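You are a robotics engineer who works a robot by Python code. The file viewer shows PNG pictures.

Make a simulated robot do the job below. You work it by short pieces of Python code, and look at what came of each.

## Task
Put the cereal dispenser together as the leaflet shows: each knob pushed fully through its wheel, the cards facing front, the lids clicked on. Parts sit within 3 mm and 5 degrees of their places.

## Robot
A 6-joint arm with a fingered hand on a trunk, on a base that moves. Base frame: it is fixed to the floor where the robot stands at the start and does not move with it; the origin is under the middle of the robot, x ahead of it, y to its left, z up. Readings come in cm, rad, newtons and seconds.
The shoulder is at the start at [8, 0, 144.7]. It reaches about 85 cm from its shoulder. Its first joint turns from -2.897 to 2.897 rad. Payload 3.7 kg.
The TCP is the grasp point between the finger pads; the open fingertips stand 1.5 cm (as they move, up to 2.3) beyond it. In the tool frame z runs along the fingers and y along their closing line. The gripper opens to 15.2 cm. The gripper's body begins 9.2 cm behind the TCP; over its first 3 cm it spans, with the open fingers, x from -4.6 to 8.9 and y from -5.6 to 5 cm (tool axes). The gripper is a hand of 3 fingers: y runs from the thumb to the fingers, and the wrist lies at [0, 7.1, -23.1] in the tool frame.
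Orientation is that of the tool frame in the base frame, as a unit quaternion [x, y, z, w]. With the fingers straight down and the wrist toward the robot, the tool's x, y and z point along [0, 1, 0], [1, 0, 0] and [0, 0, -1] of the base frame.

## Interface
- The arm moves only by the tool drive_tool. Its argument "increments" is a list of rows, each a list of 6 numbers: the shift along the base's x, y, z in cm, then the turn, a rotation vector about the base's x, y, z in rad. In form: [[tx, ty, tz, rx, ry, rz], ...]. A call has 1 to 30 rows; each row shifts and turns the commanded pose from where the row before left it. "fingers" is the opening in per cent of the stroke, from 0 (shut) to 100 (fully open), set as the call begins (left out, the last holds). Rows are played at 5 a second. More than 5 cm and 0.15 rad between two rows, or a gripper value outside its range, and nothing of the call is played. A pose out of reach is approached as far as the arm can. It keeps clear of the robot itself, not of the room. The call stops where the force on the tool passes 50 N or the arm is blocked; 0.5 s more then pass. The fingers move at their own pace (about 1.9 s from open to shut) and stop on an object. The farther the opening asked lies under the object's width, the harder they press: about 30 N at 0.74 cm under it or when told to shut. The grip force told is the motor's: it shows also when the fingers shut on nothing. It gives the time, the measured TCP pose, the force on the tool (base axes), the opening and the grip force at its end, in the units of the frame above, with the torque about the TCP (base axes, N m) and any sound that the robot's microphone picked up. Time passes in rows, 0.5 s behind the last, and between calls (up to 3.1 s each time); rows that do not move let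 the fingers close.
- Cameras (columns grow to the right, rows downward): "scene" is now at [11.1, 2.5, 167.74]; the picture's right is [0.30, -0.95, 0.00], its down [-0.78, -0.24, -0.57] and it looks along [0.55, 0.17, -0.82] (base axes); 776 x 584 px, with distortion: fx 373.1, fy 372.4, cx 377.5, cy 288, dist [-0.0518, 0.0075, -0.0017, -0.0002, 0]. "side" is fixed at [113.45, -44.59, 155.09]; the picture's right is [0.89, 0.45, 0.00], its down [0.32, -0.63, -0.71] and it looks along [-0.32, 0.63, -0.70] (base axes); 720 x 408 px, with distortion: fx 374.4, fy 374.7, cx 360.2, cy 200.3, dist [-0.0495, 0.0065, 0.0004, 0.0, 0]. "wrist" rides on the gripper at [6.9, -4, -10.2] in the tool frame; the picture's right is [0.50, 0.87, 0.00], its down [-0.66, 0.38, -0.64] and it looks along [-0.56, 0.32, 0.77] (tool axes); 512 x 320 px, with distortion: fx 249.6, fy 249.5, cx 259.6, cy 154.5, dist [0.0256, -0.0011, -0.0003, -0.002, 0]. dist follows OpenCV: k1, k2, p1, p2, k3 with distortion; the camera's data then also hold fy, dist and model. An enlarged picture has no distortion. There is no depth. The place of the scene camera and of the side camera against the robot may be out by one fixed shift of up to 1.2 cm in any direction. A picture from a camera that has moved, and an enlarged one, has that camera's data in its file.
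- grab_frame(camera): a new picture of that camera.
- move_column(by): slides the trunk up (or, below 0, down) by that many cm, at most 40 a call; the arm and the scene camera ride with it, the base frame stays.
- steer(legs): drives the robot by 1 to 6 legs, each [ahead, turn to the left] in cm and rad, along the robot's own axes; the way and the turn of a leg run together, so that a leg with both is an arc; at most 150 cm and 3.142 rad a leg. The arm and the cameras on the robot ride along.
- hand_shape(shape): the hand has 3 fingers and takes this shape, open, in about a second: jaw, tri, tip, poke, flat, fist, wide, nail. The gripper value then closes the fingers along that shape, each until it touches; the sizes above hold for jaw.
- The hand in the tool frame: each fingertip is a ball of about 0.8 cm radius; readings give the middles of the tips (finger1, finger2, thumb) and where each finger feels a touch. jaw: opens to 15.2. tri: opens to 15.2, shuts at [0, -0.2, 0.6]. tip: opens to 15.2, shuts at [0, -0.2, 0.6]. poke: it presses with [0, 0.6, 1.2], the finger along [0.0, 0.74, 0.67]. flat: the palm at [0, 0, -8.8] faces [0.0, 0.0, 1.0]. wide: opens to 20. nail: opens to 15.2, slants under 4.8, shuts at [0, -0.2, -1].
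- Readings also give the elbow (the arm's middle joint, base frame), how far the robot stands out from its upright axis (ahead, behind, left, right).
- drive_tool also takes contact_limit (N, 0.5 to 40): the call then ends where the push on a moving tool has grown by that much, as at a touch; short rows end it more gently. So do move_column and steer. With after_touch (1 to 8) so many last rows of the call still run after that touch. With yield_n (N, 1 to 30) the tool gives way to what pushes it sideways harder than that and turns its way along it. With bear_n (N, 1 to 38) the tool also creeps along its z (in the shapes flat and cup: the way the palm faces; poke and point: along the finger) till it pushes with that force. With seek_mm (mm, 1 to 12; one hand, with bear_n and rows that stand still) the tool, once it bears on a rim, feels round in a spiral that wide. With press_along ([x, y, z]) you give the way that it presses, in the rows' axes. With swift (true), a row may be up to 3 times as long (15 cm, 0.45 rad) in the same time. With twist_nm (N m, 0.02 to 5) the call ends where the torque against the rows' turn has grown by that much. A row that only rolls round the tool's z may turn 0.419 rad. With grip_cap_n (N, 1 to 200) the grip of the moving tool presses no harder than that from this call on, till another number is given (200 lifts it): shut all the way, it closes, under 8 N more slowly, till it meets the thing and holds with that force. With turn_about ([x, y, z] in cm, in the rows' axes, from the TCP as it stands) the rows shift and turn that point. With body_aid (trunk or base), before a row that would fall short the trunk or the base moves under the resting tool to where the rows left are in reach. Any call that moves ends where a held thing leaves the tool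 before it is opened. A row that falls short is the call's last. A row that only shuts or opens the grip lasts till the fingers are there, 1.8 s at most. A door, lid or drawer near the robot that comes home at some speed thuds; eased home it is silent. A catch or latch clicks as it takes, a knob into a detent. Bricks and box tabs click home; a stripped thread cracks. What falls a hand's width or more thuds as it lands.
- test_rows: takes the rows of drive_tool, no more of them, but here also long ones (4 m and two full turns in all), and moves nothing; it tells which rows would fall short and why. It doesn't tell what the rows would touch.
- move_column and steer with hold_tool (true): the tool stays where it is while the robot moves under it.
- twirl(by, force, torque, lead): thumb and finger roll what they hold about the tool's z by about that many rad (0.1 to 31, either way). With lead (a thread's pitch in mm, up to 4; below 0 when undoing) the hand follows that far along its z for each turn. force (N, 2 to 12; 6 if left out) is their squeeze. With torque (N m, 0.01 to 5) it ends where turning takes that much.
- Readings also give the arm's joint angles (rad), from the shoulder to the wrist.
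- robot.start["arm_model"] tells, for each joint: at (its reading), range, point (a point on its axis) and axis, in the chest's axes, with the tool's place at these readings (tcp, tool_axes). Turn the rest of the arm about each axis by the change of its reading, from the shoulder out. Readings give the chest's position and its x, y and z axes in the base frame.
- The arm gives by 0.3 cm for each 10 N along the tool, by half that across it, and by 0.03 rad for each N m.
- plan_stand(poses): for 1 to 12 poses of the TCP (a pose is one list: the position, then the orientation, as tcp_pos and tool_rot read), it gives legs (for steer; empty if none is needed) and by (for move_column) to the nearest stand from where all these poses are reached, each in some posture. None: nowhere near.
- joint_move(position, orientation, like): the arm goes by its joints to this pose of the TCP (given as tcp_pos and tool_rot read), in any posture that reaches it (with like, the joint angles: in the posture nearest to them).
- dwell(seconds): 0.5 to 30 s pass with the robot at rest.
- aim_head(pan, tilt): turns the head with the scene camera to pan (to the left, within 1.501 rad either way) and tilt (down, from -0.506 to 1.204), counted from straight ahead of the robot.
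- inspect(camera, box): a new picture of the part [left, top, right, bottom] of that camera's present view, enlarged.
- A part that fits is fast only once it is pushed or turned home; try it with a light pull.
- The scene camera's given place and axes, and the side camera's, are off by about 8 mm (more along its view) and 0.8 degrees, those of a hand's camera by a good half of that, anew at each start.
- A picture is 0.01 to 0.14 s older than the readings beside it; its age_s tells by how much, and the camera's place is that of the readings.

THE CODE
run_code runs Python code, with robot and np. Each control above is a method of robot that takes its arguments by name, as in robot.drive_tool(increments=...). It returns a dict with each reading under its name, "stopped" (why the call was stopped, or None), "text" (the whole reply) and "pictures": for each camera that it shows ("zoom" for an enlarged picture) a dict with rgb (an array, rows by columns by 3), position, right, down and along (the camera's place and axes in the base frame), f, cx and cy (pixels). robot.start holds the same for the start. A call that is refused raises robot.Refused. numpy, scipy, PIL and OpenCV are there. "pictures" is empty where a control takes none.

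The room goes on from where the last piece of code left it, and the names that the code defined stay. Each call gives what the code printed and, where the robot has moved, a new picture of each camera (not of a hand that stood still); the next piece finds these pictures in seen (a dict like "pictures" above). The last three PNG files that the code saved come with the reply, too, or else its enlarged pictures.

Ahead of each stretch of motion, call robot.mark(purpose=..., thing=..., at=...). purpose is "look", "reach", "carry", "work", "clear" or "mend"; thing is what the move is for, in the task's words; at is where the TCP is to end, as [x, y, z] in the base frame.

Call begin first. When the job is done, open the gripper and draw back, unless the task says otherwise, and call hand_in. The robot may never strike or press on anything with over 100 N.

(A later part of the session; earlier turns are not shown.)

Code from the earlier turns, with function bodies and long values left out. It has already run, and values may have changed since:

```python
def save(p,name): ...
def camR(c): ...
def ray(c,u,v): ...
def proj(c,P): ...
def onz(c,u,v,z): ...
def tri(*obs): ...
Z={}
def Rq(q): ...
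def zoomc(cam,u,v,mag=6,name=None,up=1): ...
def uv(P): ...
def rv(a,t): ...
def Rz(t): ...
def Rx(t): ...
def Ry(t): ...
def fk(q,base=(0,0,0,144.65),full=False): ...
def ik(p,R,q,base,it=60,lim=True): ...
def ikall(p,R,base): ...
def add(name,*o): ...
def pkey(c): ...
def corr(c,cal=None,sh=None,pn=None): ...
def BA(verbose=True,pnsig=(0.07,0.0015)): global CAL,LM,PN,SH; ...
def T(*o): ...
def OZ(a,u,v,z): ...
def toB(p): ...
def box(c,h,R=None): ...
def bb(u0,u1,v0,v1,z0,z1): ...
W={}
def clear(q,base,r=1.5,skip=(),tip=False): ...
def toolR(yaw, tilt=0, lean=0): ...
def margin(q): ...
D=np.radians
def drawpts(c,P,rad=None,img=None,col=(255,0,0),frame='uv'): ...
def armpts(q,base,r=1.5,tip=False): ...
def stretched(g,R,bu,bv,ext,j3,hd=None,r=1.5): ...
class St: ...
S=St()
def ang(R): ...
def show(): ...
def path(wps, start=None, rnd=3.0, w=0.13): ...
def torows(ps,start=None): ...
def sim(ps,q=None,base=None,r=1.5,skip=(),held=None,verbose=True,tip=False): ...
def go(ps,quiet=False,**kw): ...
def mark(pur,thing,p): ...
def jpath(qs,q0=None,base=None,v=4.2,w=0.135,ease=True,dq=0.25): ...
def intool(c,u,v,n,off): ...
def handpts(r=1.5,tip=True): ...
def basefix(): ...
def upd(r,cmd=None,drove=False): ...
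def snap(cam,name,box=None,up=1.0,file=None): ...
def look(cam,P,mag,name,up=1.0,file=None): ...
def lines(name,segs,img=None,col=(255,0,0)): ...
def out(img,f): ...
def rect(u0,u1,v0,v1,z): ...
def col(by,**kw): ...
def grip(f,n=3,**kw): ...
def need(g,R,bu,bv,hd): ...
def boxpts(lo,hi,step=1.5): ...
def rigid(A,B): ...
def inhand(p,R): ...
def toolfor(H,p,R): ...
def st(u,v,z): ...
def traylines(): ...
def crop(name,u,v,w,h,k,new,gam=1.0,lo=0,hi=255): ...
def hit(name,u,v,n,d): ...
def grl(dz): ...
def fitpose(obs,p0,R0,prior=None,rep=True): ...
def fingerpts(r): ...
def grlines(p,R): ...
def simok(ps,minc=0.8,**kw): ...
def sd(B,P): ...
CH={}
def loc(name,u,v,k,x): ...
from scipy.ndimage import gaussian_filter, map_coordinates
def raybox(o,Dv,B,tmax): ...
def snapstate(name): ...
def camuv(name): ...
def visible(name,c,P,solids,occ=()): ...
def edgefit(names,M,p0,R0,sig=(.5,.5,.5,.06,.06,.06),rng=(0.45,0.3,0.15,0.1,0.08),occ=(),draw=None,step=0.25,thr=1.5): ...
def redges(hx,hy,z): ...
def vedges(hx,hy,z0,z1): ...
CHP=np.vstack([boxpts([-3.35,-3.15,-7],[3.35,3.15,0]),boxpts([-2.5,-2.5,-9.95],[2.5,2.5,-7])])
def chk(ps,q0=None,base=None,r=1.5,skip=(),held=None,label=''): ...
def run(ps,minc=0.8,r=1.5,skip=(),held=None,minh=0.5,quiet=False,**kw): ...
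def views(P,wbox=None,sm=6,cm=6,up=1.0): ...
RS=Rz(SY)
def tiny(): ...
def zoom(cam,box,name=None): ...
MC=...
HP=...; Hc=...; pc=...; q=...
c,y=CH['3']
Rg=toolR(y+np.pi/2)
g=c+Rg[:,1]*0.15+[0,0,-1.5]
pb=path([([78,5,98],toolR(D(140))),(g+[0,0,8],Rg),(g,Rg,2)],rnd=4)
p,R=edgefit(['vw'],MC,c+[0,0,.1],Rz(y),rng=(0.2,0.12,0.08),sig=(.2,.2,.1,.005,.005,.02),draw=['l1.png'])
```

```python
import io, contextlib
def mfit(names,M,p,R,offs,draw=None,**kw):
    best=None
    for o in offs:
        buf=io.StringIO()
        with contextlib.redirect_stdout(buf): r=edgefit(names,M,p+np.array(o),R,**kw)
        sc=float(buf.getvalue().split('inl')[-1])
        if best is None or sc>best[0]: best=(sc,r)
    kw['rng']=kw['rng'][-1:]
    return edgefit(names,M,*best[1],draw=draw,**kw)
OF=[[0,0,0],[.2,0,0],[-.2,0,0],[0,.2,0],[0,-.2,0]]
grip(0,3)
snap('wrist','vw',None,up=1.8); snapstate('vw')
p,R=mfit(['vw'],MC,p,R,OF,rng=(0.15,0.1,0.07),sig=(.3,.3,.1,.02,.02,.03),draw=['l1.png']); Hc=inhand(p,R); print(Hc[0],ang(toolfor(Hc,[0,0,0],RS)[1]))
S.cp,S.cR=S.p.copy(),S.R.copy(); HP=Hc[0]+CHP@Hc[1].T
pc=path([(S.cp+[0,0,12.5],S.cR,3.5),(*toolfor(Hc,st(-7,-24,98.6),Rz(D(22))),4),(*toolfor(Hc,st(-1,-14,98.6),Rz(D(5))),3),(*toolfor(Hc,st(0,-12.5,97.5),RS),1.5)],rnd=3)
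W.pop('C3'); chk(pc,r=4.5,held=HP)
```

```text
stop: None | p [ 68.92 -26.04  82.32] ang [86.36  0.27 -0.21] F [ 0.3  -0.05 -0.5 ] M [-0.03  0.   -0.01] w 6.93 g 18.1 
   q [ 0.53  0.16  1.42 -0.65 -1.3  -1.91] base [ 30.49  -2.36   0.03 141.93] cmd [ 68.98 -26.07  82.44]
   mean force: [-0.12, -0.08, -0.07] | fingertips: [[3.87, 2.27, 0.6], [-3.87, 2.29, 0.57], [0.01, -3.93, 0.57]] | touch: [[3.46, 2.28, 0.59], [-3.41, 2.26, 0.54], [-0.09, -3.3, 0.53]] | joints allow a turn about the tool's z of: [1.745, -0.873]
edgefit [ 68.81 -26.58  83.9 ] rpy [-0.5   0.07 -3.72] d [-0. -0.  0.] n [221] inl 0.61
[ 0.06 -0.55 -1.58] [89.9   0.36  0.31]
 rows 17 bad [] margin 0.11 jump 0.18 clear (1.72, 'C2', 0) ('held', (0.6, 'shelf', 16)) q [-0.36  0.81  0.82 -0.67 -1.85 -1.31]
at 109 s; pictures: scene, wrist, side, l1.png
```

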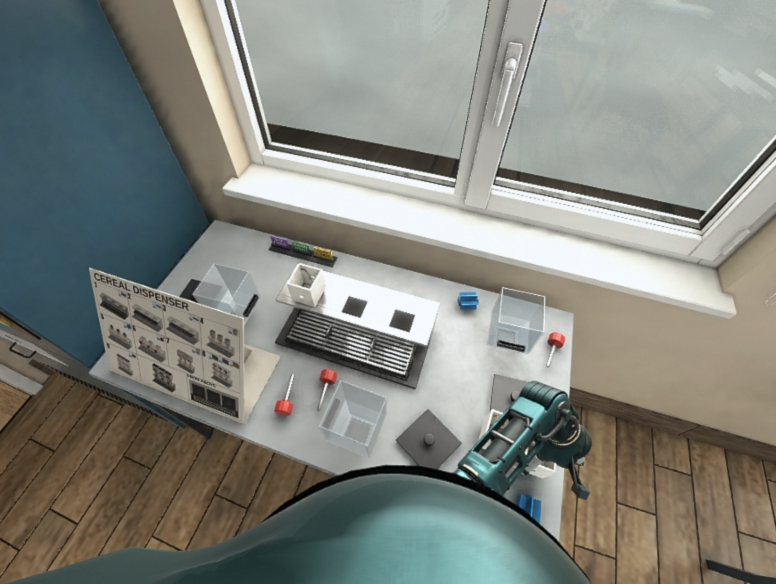

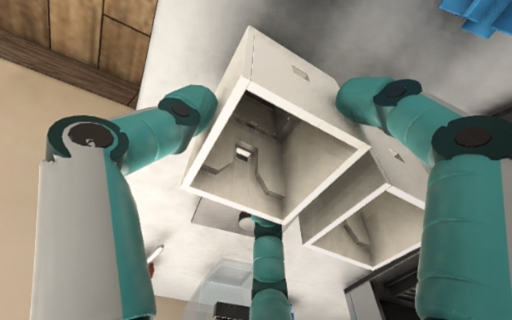

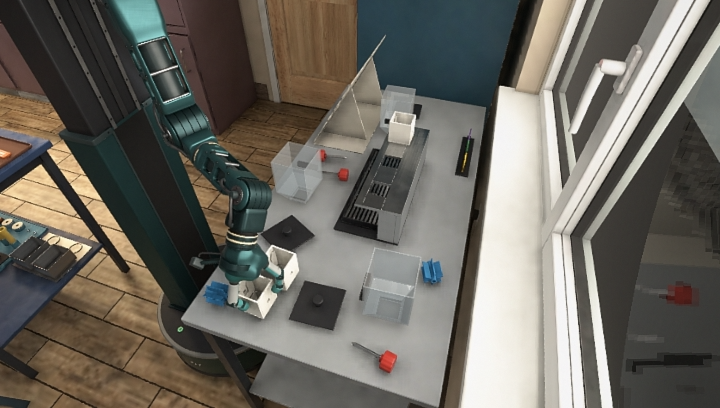

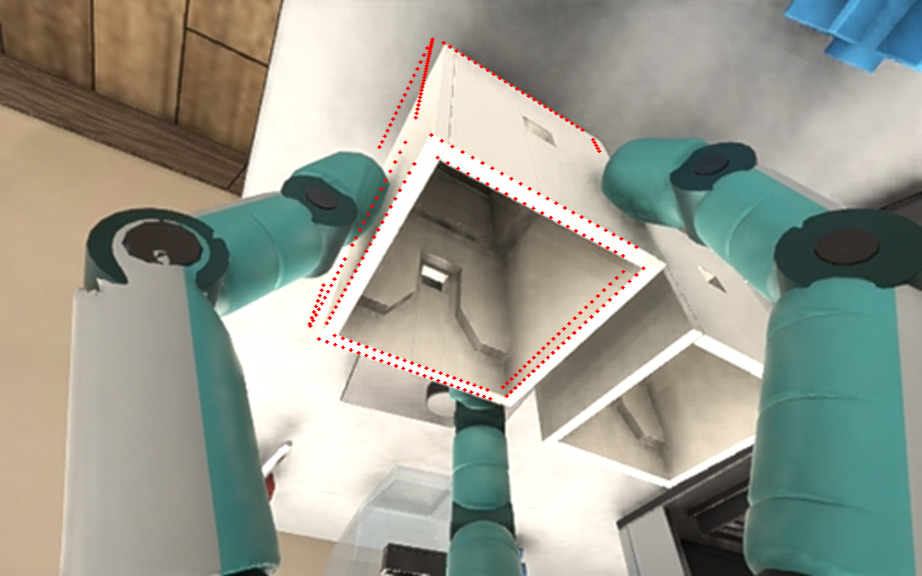

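```python
def escore(names,M,p,R,step=0.25):
    E=np.array(M['edges'],float); pts=[];dirs=[]
    for a_,b_ in E:
        n=max(2,int(np.linalg.norm(b_-a_)/step)); t=0.04+0.92*(np.arange(n)+.5)/n; pts.append(a_+(b_-a_)*t[:,None]); dirs.append(np.tile((b_-a_)/np.linalg.norm(b_-a_),(n,1)))
    P=p+np.vstack(pts)@R.T; dirs=np.vstack(dirs)@R.T; tot=[]
    for n in names:
        c=camuv(n); G=gaussian_filter(Z[n]['rgb'].astype(np.float32),(1.2,1.2,0)); px=proj(c,P); tg=proj(c,P+.05*dirs)-px; tg/=np.linalg.norm(tg,axis=1)[:,None]+1e-9; nr=np.c_[-tg[:,1],tg[:,0]]
        ok=visible(n,c,P,[(p+R@B[0],B[1],R@B[2]) for B in M.get('solids',[])])&(px[:,0]>3)&(px[:,1]>3)&(px[:,0]<G.shape[1]-4)&(px[:,1]<G.shape[0]-4)
        sm=lambda X:np.stack([map_coordinates(G[:,:,k],[X[:,1],X[:,0]],order=1,mode='nearest') for k in range(3)],-1)
        tot.append(np.sqrt(np.linalg.norm(sm(px[ok]+1.5*nr[ok])-sm(px[ok]-1.5*nr[ok]),axis=1)))
    return float(np.mean(np.concatenate(tot)))
def mfit(names,M,p,R,offs=OF,draw=None,**kw):
    best=None
    for o in offs:
        with contextlib.redirect_stdout(io.StringIO()): r=edgefit(names,M,p+np.array(o),R,**kw)
        sc=escore(names,M,*r)
        if best is None or sc>best[0]: best=(sc,r)
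    kw['rng']=kw['rng'][-1:]; print('score %.2f'%best[0],end=' ')
    return edgefit(names,M,*best[1],draw=draw,**kw)
p,R=mfit(['vw'],MC,c+[-.1,0,0],Rz(y),rng=(0.15,0.1,0.07),sig=(.3,.3,.1,.02,.02,.03),draw=['l1.png']); Hc=inhand(p,R); print(Hc[0],ang(toolfor(Hc,[0,0,0],RS)[1]))
def carry_chute(pc,vk):
    mark('carry','chute',toolfor(Hc,st(0,vk,94.1),RS)[0]); run(pc,r=4.5,held=Hc[0]+CHP@Hc[1].T,minh=0.4)
    views(st(0,vk,91))
    p,R=mfit(['vd'],MC,S.p+S.R@Hc[0],S.R@Hc[1],rng=(0.2,0.12,0.08),sig=(.3,.3,.02,.003,.003,.01),draw=['l2.png'])
    print('pred',S.p+S.R@Hc[0],'cmd',S.cp+S.cR@Hc[0],'target',st(0,vk,94.1))
assert abs(Hc[0][1])<0.35
pc=path([(S.cp+[0,0,12.5],S.cR,3.5),(*toolfor(Hc,st(-7,-24,98.6),Rz(D(22))),4),(*toolfor(Hc,st(-1,-14,98.6),Rz(D(5))),3),(*toolfor(Hc,st(0,-12.5,97.5),RS),1.5)],rnd=3)
carry_chute(pc,-12.5)
```

```text
score 8.81 edgefit [ 68.83 -26.19  83.92] rpy [-0.34  0.06 -3.96] d [ 0.  0. -0.] n [275] inl 0.56
[ 0.06 -0.16 -1.6 ] [90.14  0.34  0.15]
 rows 17 bad [] margin 0.11 jump 0.18 clear (1.72, 'C2', 0) ('held', (0.6, 'shelf', 16)) q [-0.35  0.8   0.83 -0.67 -1.85 -1.32]
stop: None | p [88.35 10.29 96.06] ang [89.88  0.5  -0.03] F [-0.1  -0.59 -1.  ] M [-0.02  0.02  0.02] w 6.85 g 17.7 
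   q [-0.35  0.81  0.84 -0.68 -1.86 -1.32] base [ 30.49  -2.36   0.03 141.92] cmd [88.26 10.39 95.9 ]
   fingertips: [[3.87, 2.27, 0.6], [-3.87, 2.29, 0.57], [-0.01, -3.82, 0.63]] | touch: [[3.38, 2.37, 0.51], [-3.45, 2.36, 0.61], [0.05, -3.35, 0.44]] | joints allow a turn about the tool's z of: [0.349, -1.571]
score 9.50 edgefit [88.59  9.71 98.07] rpy [ 0.5  -0.48 -0.45] d [-0. -0.  0.] n [212] inl 0.93
pred [88.27 10.13 97.66] cmd [88.19 10.22 97.5 ] target [88.19 10.22 94.1 ]
at 113 s; pictures: scene, wrist, side, l1.png, l2.png
```

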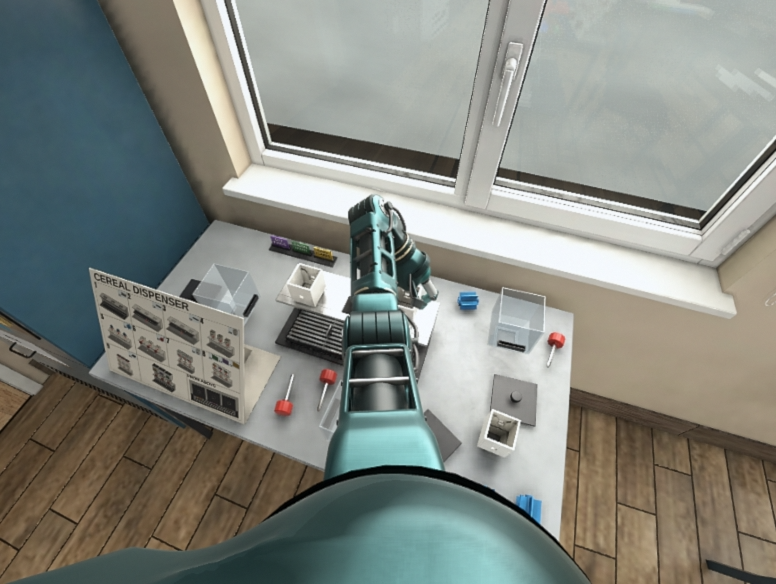

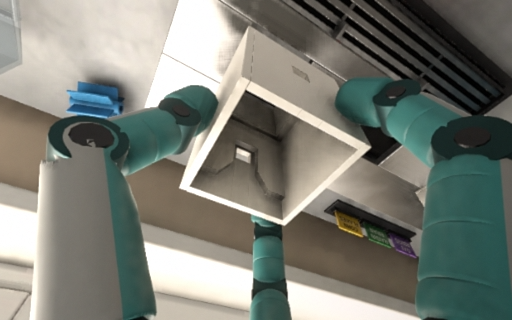

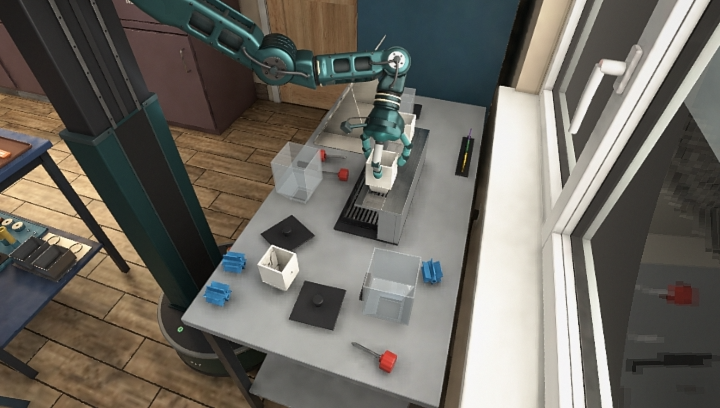

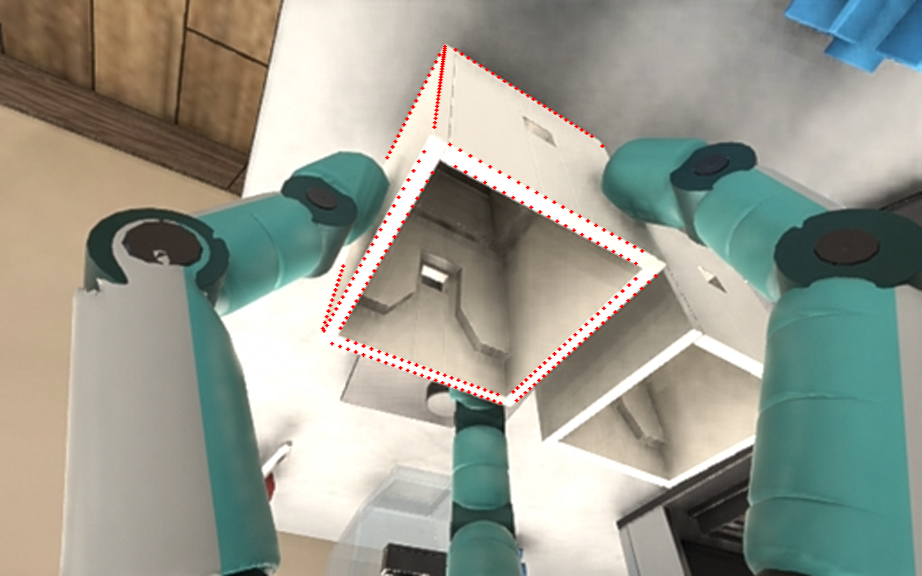

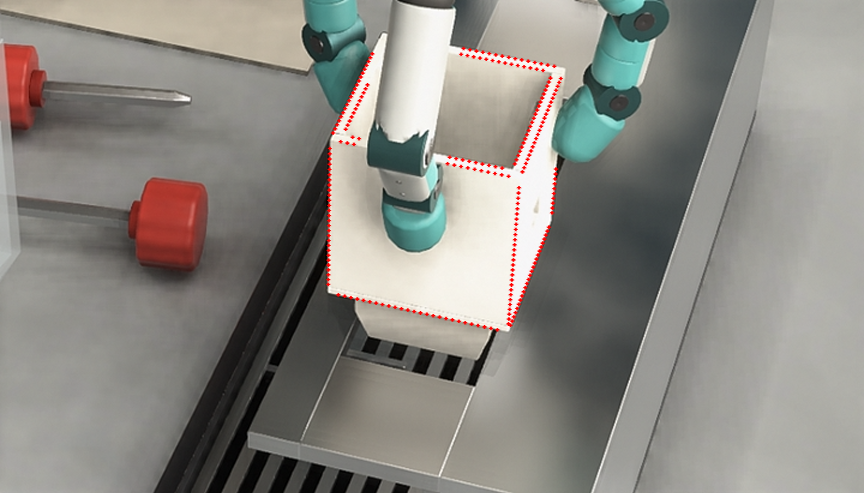

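```python
def seat(d,depth,lim=5,slow=0.7):
    d=np.r_[d,0.0]
    ps=path([(S.cp+d+[0,0,-0.6],S.cR,0.5),(S.cp+d+[0,0,-(depth-slow)],S.cR,0.5),(S.cp+d+[0,0,-depth-0.3],S.cR,0.18)],rnd=0.1)
    return go(ps,contact_limit=lim)
seat([-0.15,0.08],3.5)
views(st(0,-12.5,91))
p2,R2=mfit(['vd','vw'],MC,S.p+S.R@Hc[0],S.R@Hc[1],rng=(0.15,0.1,0.08),sig=(.2,.2,.2,.02,.02,.03),draw=['l1.png',None])
```

```text
stop: stopped in row 13: the force on the tool changed by as much as was asked; the commanded pose now lies on the row's line, as far along as the tool got | p [88.08 10.37 92.53] ang [89.9   0.42 -0.03] F [ 0.48 -0.79  0.6 ] M [ 0.01  0.05 -0.08] w 6.85 g 18.2 
   q [-0.35  0.82  0.67 -0.65 -1.74 -1.22] base [ 30.49  -2.36   0.03 141.93] cmd [88.08 10.37 92.53]
   fingertips: [[3.87, 2.27, 0.6], [-3.87, 2.29, 0.57], [0.03, -3.82, 0.57]] | touch: [[3.42, 2.27, 0.56], [-3.43, 2.29, 0.59], [-0.05, -3.31, 0.49]] | joints allow a turn about the tool's z of: [0.175, -1.571] | stopped in row 13: the force on the tool changed by as much as was asked; the commanded pose now lies on the row's line, as far along as the tool got
score 7.13 edgefit [88.16 10.23 94.13] rpy [ 0.04 -0.76 -0.69] d [-0.02  0.   -0.  ] n [207, 205] inl 0.62
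at 116 s; pictures: scene, wrist, side, l1.png
```

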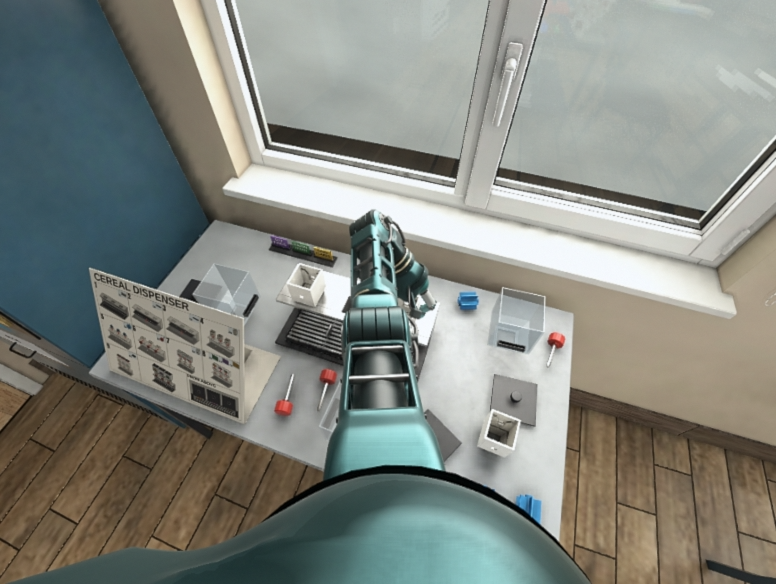

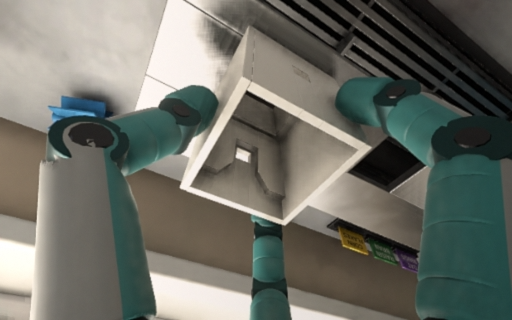

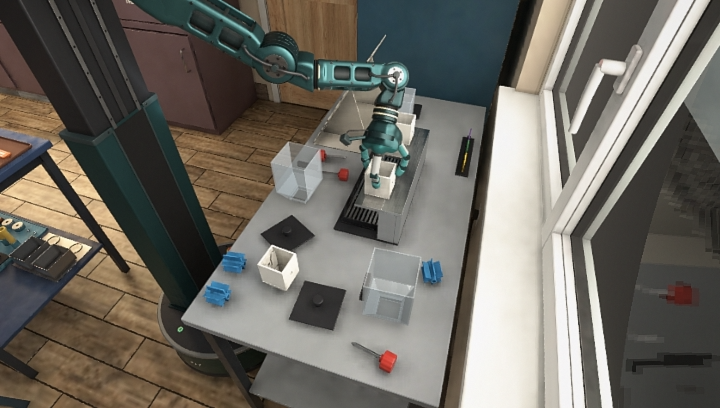

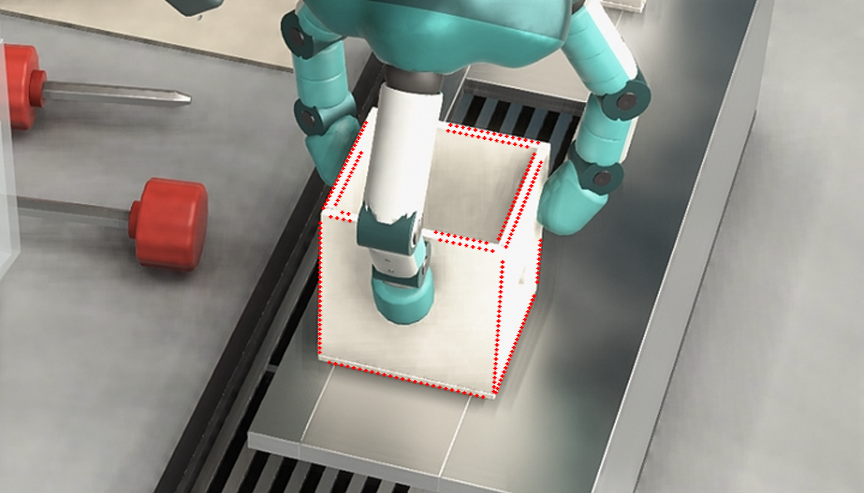

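```python
W['P3']=box(st(0,-12.5,90.5),[3.35,3.15,3.6],RS)
mark('clear','chute',S.p+[0,0,5]); grip(61,1)
c,y=CH['2']; Rg=toolR(y+D(150)); g=c+[0,-0.15,-1.5]
pb=path([(S.cp+[0,0,4.6],S.cR,2.5),([82,0,97.5],toolR(D(120))),(g+[0,0,8],Rg),(g,Rg,2)],rnd=2.5)
mark('reach','chute',g); run(pb,r=5.45,skip=('C2',),minc=0.45)
grip(0,3)
snap('wrist','vw',None,up=1.8); snapstate('vw')
p,R=mfit(['vw'],MC,c,Rz(y),rng=(0.15,0.1,0.07),sig=(.3,.3,.1,.02,.02,.03),draw=['l1.png']); Hc=inhand(p,R); print(Hc[0],ang(toolfor(Hc,[0,0,0],RS)[1]))
S.cp,S.cR=S.p.copy(),S.R.copy(); W.pop('C2')
pc=path([(S.cp+[0,0,11],S.cR,3.5),(*toolfor(Hc,st(-10.5,-8,99.5),Rz(D(-3))),4),(*toolfor(Hc,st(-8,-0.5,99.3),RS),4),(*toolfor(Hc,st(0,0,99),RS),3),(*toolfor(Hc,st(0,0,97.5),RS),1.5)],rnd=2.5)
chk(pc,r=4.5,held=Hc[0]+CHP@Hc[1].T)
```

```text
stop: None | p [88.11 10.36 92.43] ang [89.96  0.44 -0.03] F [-0.65 -0.91 -0.1 ] M [0.01 0.02 0.  ] w 9.27 g 0.1 
   q [-0.35  0.82  0.66 -0.65 -1.74 -1.22] base [ 30.49  -2.36   0.03 141.93] cmd [88.08 10.37 92.53]
   mean force: [-0.33, -0.6, 0.7] | fingertips: [[4.84, 2.86, 0.61], [-4.85, 2.78, 0.58], [-0.01, -5.4, 0.6]] | joints allow a turn about the tool's z of: [0.175, -1.571]
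 rows 17 bad [] margin 0.07 jump 0.21 clear (0.29, 'P3', 0)  q [ 0.44 -0.03  1.64 -0.15 -0.94 -2.9 ]
Traceback (most recent call last):
  File "code96", line 6, in <module>
    mark('reach','chute',g); run(pb,r=5.45,skip=('C2',),minc=0.45)
                             ~~~^^^^^^^^^^^^^^^^^^^^^^^^^^^^^^^^^^
  File "code83", line 22, in run
    if not(chk.ok and chk.c>=minc and chk.h>=minh and 'every row' in t): raise RuntimeError('not run: '+t)
                                                                         ^^^^^^^^^^^^^^^^^^^^^^^^^^^^^^^^^
RuntimeError: not run: every row is in reach
at 118 s; pictures: scene, wrist, side
```

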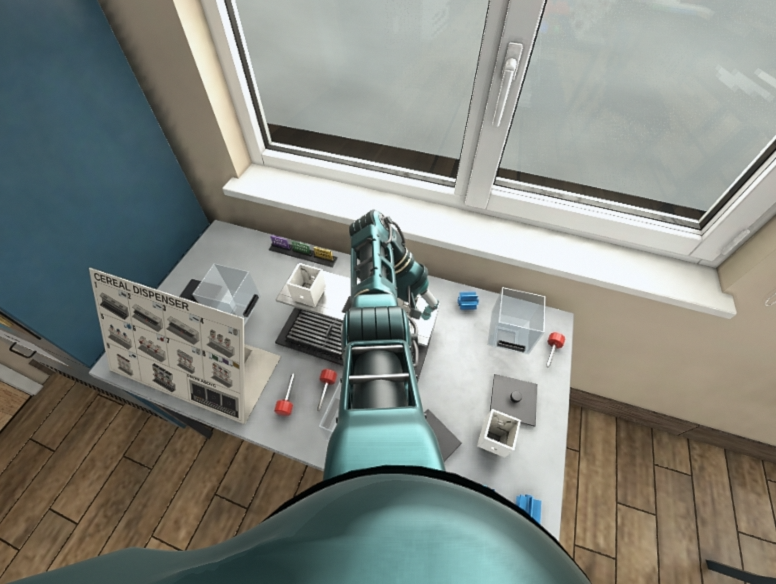

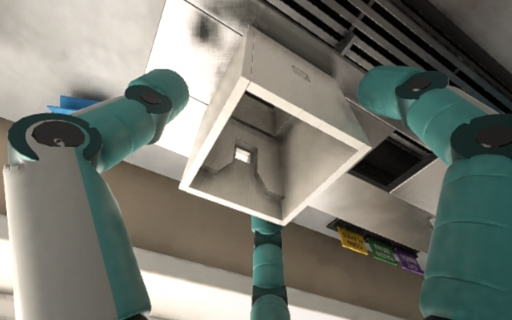

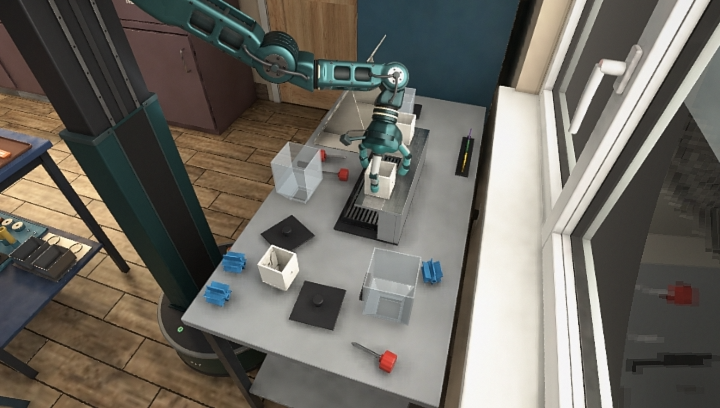

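```python
pb=path([(S.cp+[0,0,5.2],S.cR,2.5),([82,0,97.8],toolR(D(120))),(g+[0,0,8],Rg),(g,Rg,2)],rnd=1.8)
chk(pb[2:],r=5.45,skip=('C2',))
run(pb,r=5.45,skip=('C2',),minc=0.25)
grip(0,3)
snap('wrist','vw',None,up=1.8); snapstate('vw')
p,R=mfit(['vw'],MC,c,Rz(y),rng=(0.15,0.1,0.07),sig=(.3,.3,.1,.02,.02,.03),draw=['l1.png']); Hc=inhand(p,R); print(Hc[0],ang(toolfor(Hc,[0,0,0],RS)[1]))
S.cp,S.cR=S.p.copy(),S.R.copy(); W.pop('C2')
pc=path([(S.cp+[0,0,11],S.cR,3.5),(*toolfor(Hc,st(-11,-12,99.5),Rz(D(-3))),4),(*toolfor(Hc,st(-8.5,-0.5,99.3),RS),4),(*toolfor(Hc,st(0,0,99),RS),3),(*toolfor(Hc,st(0,0,97.5),RS),1.5)],rnd=2.5)
chk(pc,r=4.5,held=Hc[0]+CHP@Hc[1].T)
```

```text
rows 15 bad [] margin 0.06 jump 0.36 clear (2.11, 'P3', 0)  q [ 0.44 -0.03  1.64 -0.15 -0.94 -2.9 ]
 rows 17 bad [] margin 0.06 jump 0.22 clear (0.29, 'P3', 0)  q [ 0.44 -0.03  1.64 -0.15 -0.94 -2.9 ]
stop: None | p [ 70.87 -17.67  82.44] ang [145.26  -0.24   0.16] F [-0.2   0.03 -0.2 ] M [-0.01  0.    0.02] w 9.24 g 0.0 
   q [ 0.43 -0.02  1.64 -0.15 -0.94 -2.9 ] base [ 30.49  -2.36   0.03 141.93] cmd [ 70.84 -17.71  82.45]
   fingertips: [[4.84, 2.86, 0.61], [-4.85, 2.78, 0.58], [-0.01, -5.4, 0.6]] | joints allow a turn about the tool's z of: [2.094, 0.0]
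stop: None | p [ 70.85 -17.63  82.45] ang [145.27  -0.23   0.18] F [-0.18  0.74  0.2 ] M [-0.03 -0.01  0.02] w 7.14 g 17.8 
   q [ 0.43 -0.02  1.64 -0.15 -0.94 -2.9 ] base [ 30.49  -2.36   0.03 141.93] cmd [ 70.84 -17.71  82.45]
   mean force: [-0.13, -0.05, -0.06] | fingertips: [[4.06, 2.36, 0.52], [-3.08, 1.81, 0.64], [-0.01, -4.51, 0.63]] | touch: [[3.84, 1.83, 0.58], [-2.5, 1.53, 0.59], [0.42, -4.05, 0.59]] | joints allow a turn about the tool's z of: [2.094, 0.0]
score 5.65 edgefit [ 70.76 -17.65  83.98] rpy [ 0.11  0.55 -4.48] d [ 0. -0.  0.] n [167] inl 0.59
[ 0.07  0.07 -1.53] [149.57   0.31   0.05]
 rows 19 bad [] margin 0.05 jump 0.16 clear (3.07, 'P3', 12) ('held', (0.6, 'shelf', 18)) q [-0.55  0.74  0.95 -0.63 -1.38 -2.01]
at 123 s; pictures: scene, wrist, side, l1.png
```

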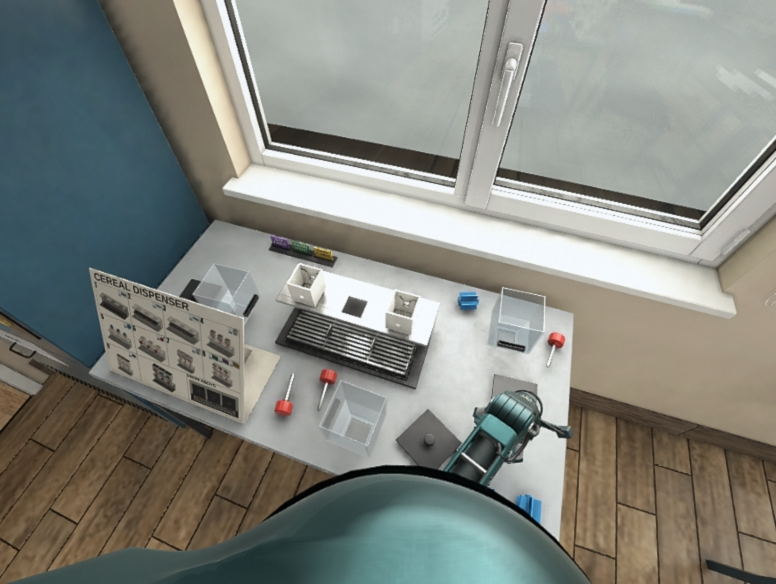

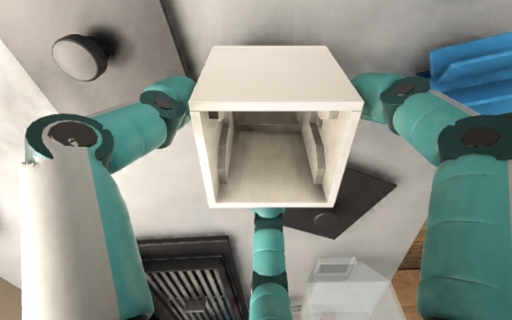

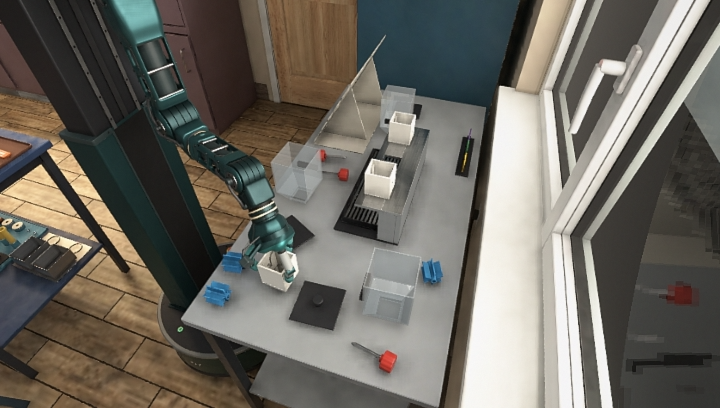

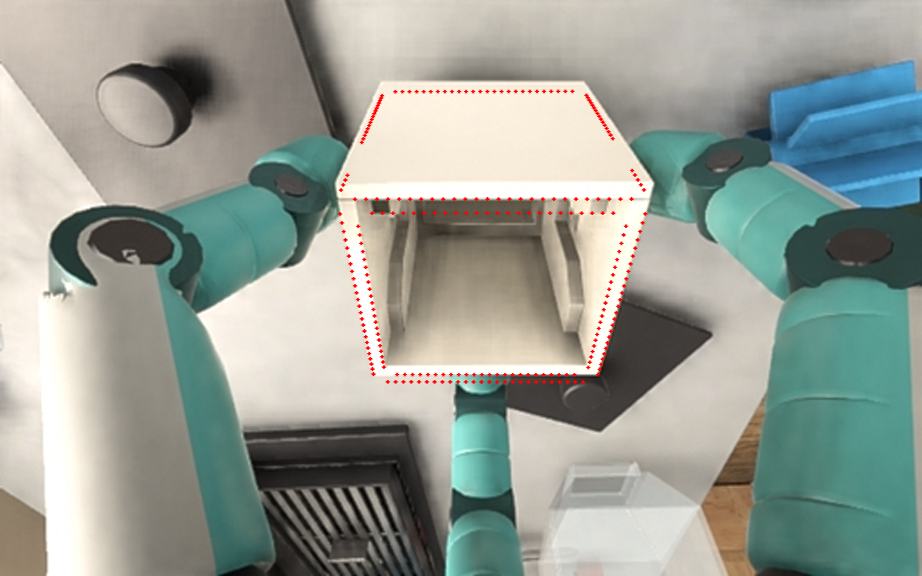

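```python
print(S.p, ang(S.R), S.q, S.base)
```

```text
[ 70.85 -17.63  82.45] [145.27  -0.23   0.18] [ 0.43 -0.02  1.64 -0.15 -0.94 -2.9 ] (np.float64(30.48676598415259), np.float64(-2.357953662648492), np.float64(0.025705245346189176), 141.92801644834833)
at 123 s; pictures: none, as the robot has not moved
```

```python
c0=np.array([70.73,-18.02,83.95])
views(c0-[0,0,3])
p,R=mfit(['vw'],MC,c0,Rz(D(-4.5)),rng=(0.15,0.1,0.07),sig=(.3,.3,.1,.02,.02,.03),draw=['l1.png'])
p2,R2=edgefit(['vw','vd'],MC,p,R,rng=(0.12,0.08),sig=(.3,.3,.1,.02,.02,.03),draw=[None,'l2.png'])
print(MC['edges'][:3], CHP.shape)
```

```text
score 8.86 edgefit [ 70.71 -18.02  83.97] rpy [ 0.39 -0.06 -4.59] d [ 0. -0. -0.] n [272] inl 0.63
edgefit [ 70.74 -17.97  83.94] rpy [ 0.13  0.14 -4.59] d [ 0.03  0.04 -0.03] n [273, 154] inl 0.42
[(array([-3.35, -3.15,  0.  ]), array([ 3.35, -3.15,  0.  ])), (array([ 3.35, -3.15,  0.  ]), array([3.35, 3.15, 0.  ])), (array([3.35, 3.15, 0.  ]), array([-3.35,  3.15,  0.  ]))] (218, 3)
at 123 s; pictures: l1.png, l2.png
```

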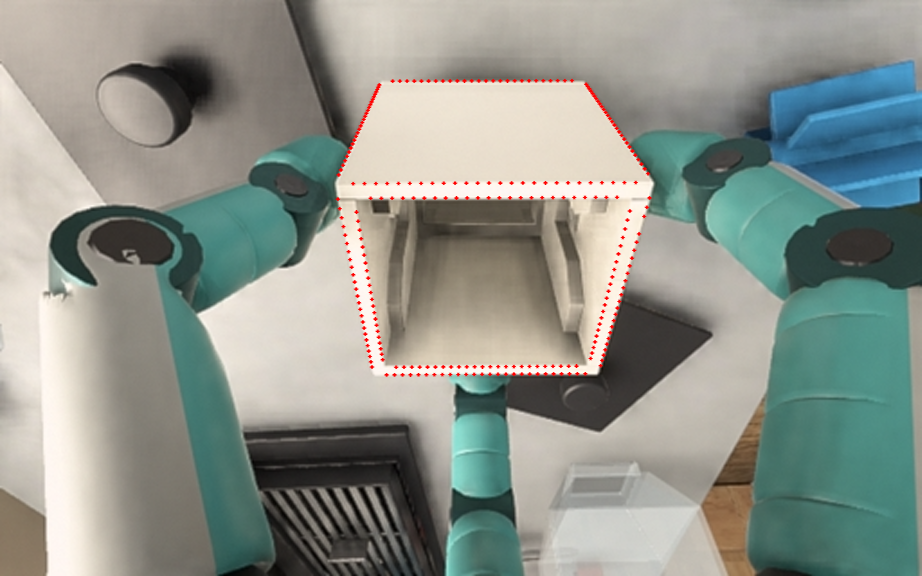

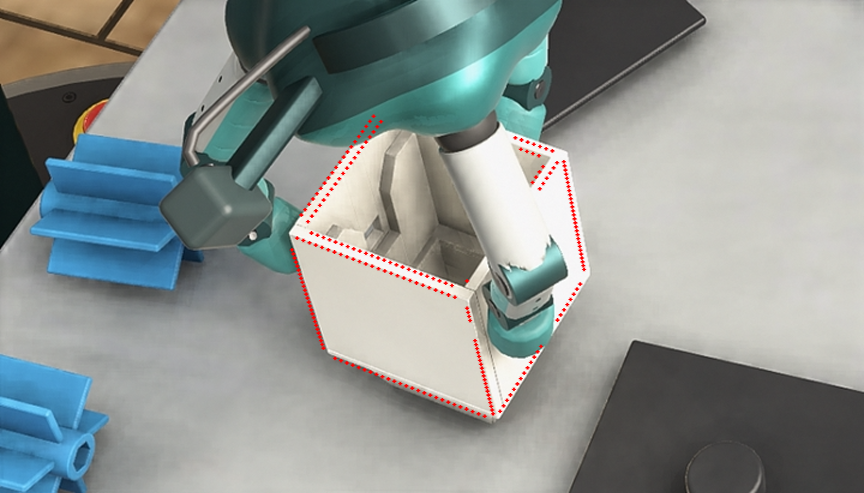

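```python
Hc=inhand(p,Rz(D(-4.59)))
print(Hc[0])
pc=path([(S.cp+[0,0,11],S.cR,3.5),(*toolfor(Hc,st(-11,-12,99.5),Rz(D(-3))),4),(*toolfor(Hc,st(-8.5,-0.5,99.3),RS),4),(*toolfor(Hc,st(0,0,99),RS),3),(*toolfor(Hc,st(0,0,97.5),RS),1.5)],rnd=2.5)
carry_chute(pc,0)
out(Z['vw']['rgb'],'l1.png'); out(Z['vs']['rgb'],'l3.png')
```

```text
[ 0.39 -0.1  -1.52]
 rows 19 bad [] margin 0.05 jump 0.17 clear (3.12, 'P3', 12) ('held', (0.6, 'shelf', 18)) q [-0.55  0.76  0.92 -0.62 -1.37 -2.  ]
stop: None | p [88.46 23.07 95.94] ang [150.04  -0.08  -0.02] F [ 0.17 -0.84 -0.9 ] M [ 0.02 -0.01  0.01] w 6.93 g 17.6 
   q [-0.56  0.76  0.92 -0.62 -1.37 -2.01] base [ 30.49  -2.36   0.03 141.94] cmd [88.33 23.11 95.98]
   fingertips: [[4.01, 2.32, 0.64], [-2.96, 1.66, 0.53], [-0.05, -4.38, 0.55]] | touch: [[3.73, 1.86, 0.61], [-2.39, 1.39, 0.57], [0.21, -3.96, 0.59]] | joints allow a turn about the tool's z of: [0.524, -0.873]
score 9.78 edgefit [88.63 21.97 97.95] rpy [ 0.93  0.03 -0.25] d [0. 0. 0.] n [248] inl 0.86
pred [88.36 22.68 97.46] cmd [88.23 22.72 97.5 ] target [88.23 22.72 94.1 ]
at 128 s; pictures: scene, wrist, side, l2.png, l1.png, l3.png
```

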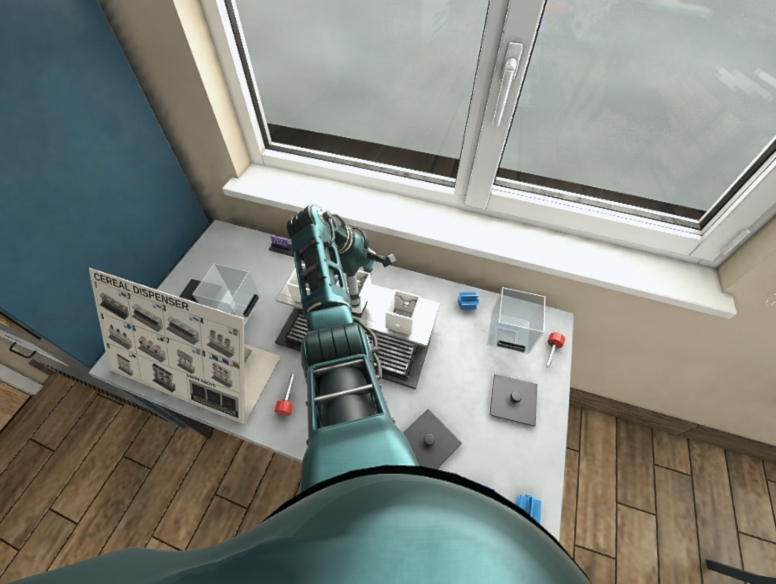

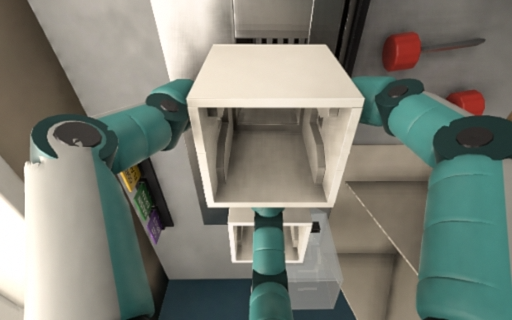

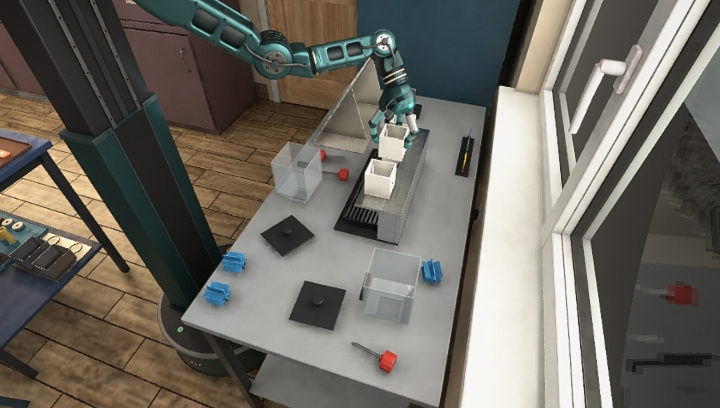

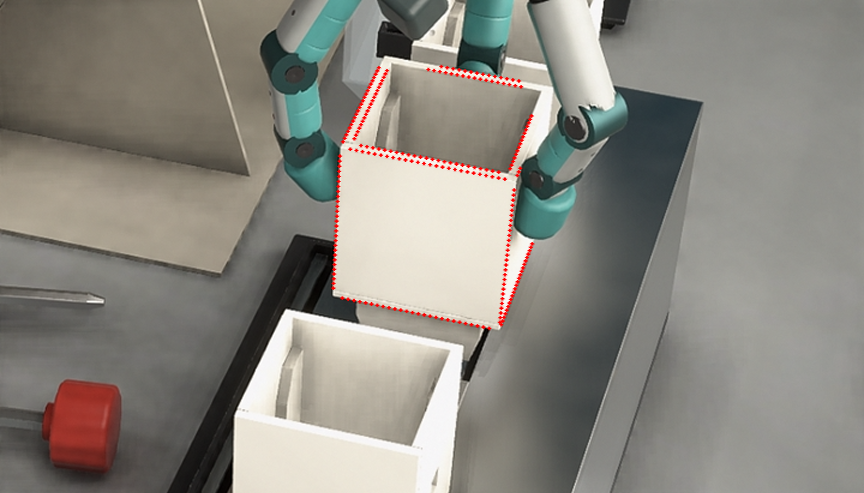

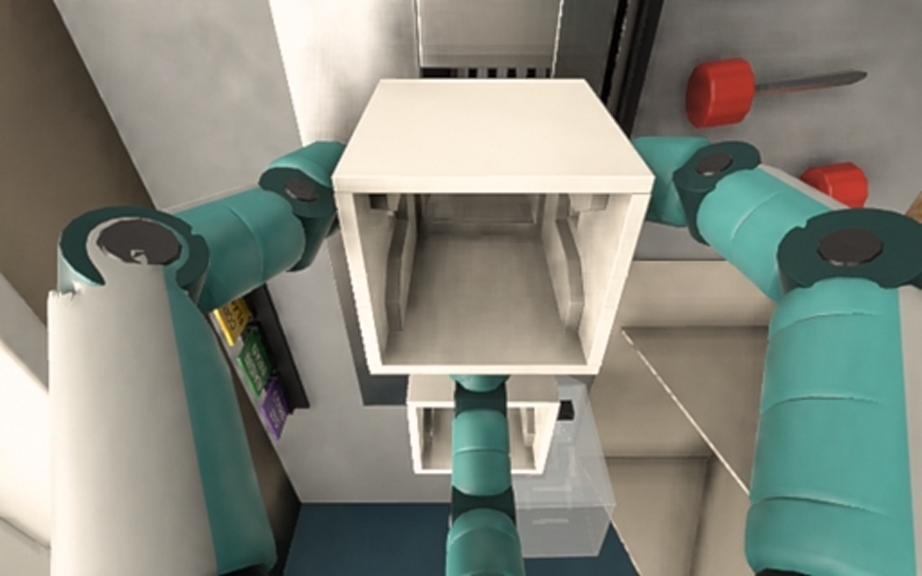

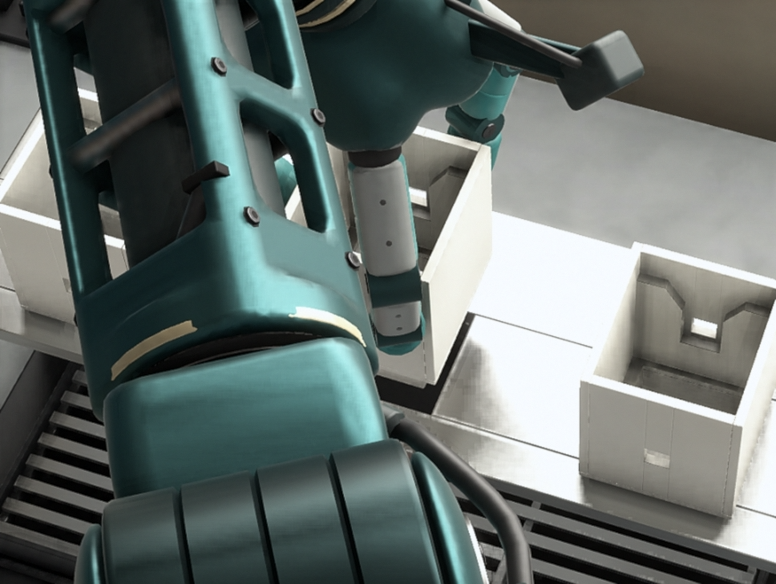

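```python
r=seat([-0.18,0.04],3.5)
print('chute top', S.p+S.R@Hc[0])
views(st(0,0,91)); out(Z['vd']['rgb'],'l2.png')
```

```text
stop: stopped in row 13: the force on the tool changed by as much as was asked; the commanded pose now lies on the row's line, as far along as the tool got | p [88.23 23.12 92.5 ] ang [150.01   0.05  -0.12] F [0.67 0.4  1.  ] M [-0.08 -0.06 -0.01] w 6.92 g 17.7 
   q [-0.56  0.77  0.78 -0.65 -1.26 -1.92] base [ 30.49  -2.36   0.03 141.94] cmd [88.23 23.12 92.5 ]
   fingertips: [[4.01, 2.32, 0.64], [-2.96, 1.66, 0.53], [-0.01, -4.38, 0.55]] | touch: [[3.71, 1.81, 0.56], [-2.4, 1.31, 0.59], [0.14, -4.01, 0.49]] | joints allow a turn about the tool's z of: [0.349, -0.873] | stopped in row 13: the force on the tool changed by as much as was asked; the commanded pose now lies on the row's line, as far along as the tool got
chute top [88.13 22.74 94.02]
at 131 s; pictures: scene, wrist, side, l2.png
```

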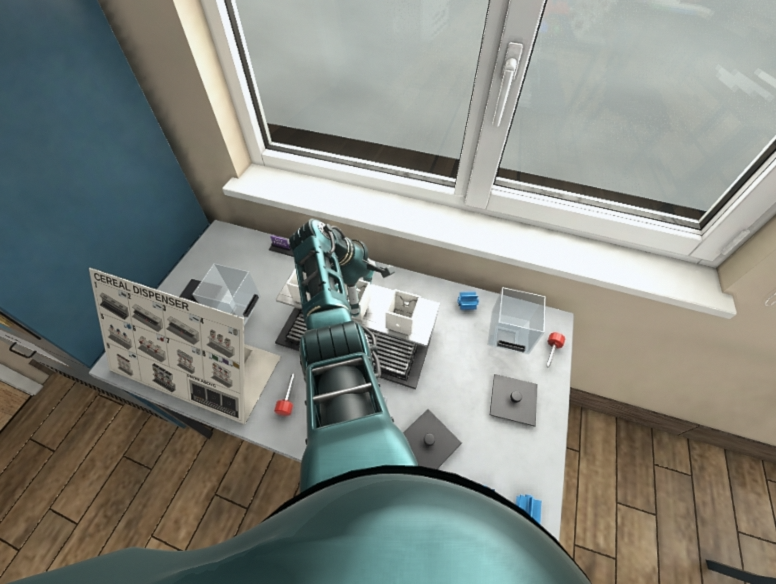

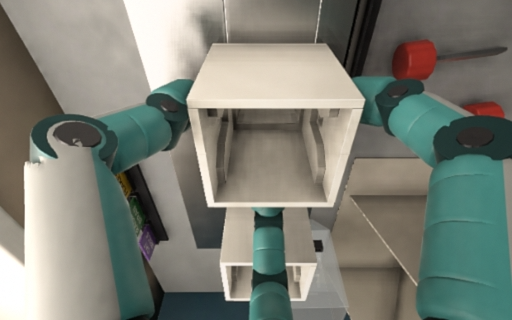

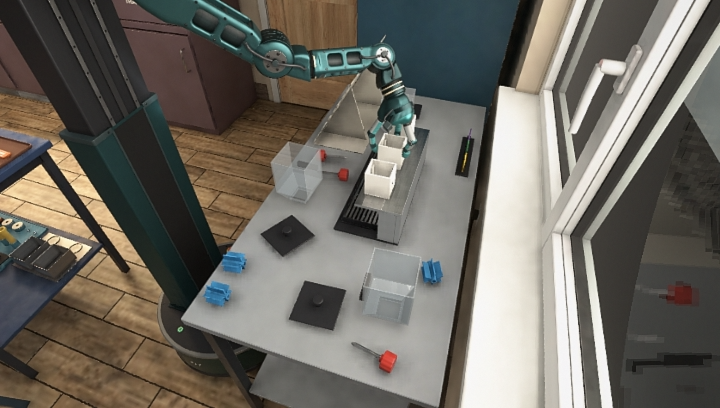

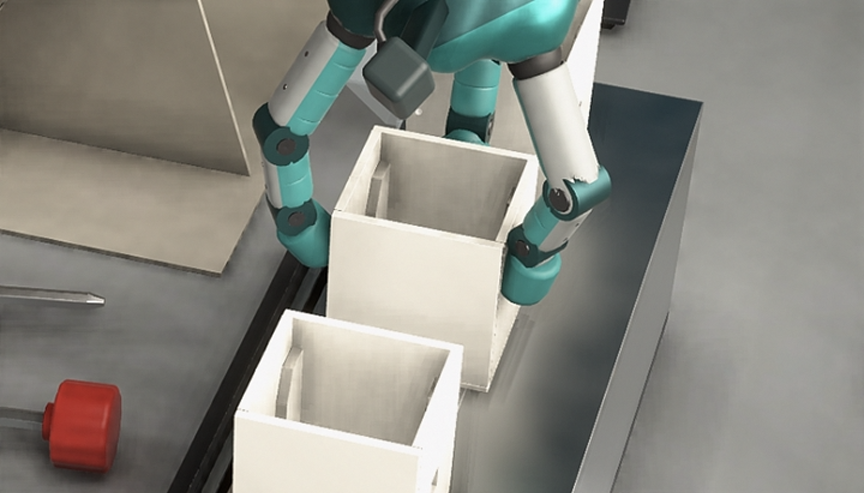

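```python
look('side',[57.2,-17.4,76.3],8,'w2',1.4,'l1.png'); look('side',[58.2,-26.9,76.3],8,'w3',1.4,'l2.png'); look('side',[106.6,-4.4,76.3],8,'w1',1.4,'l3.png')
```

```text
at 131 s; pictures: l1.png, l2.png, l3.png
```

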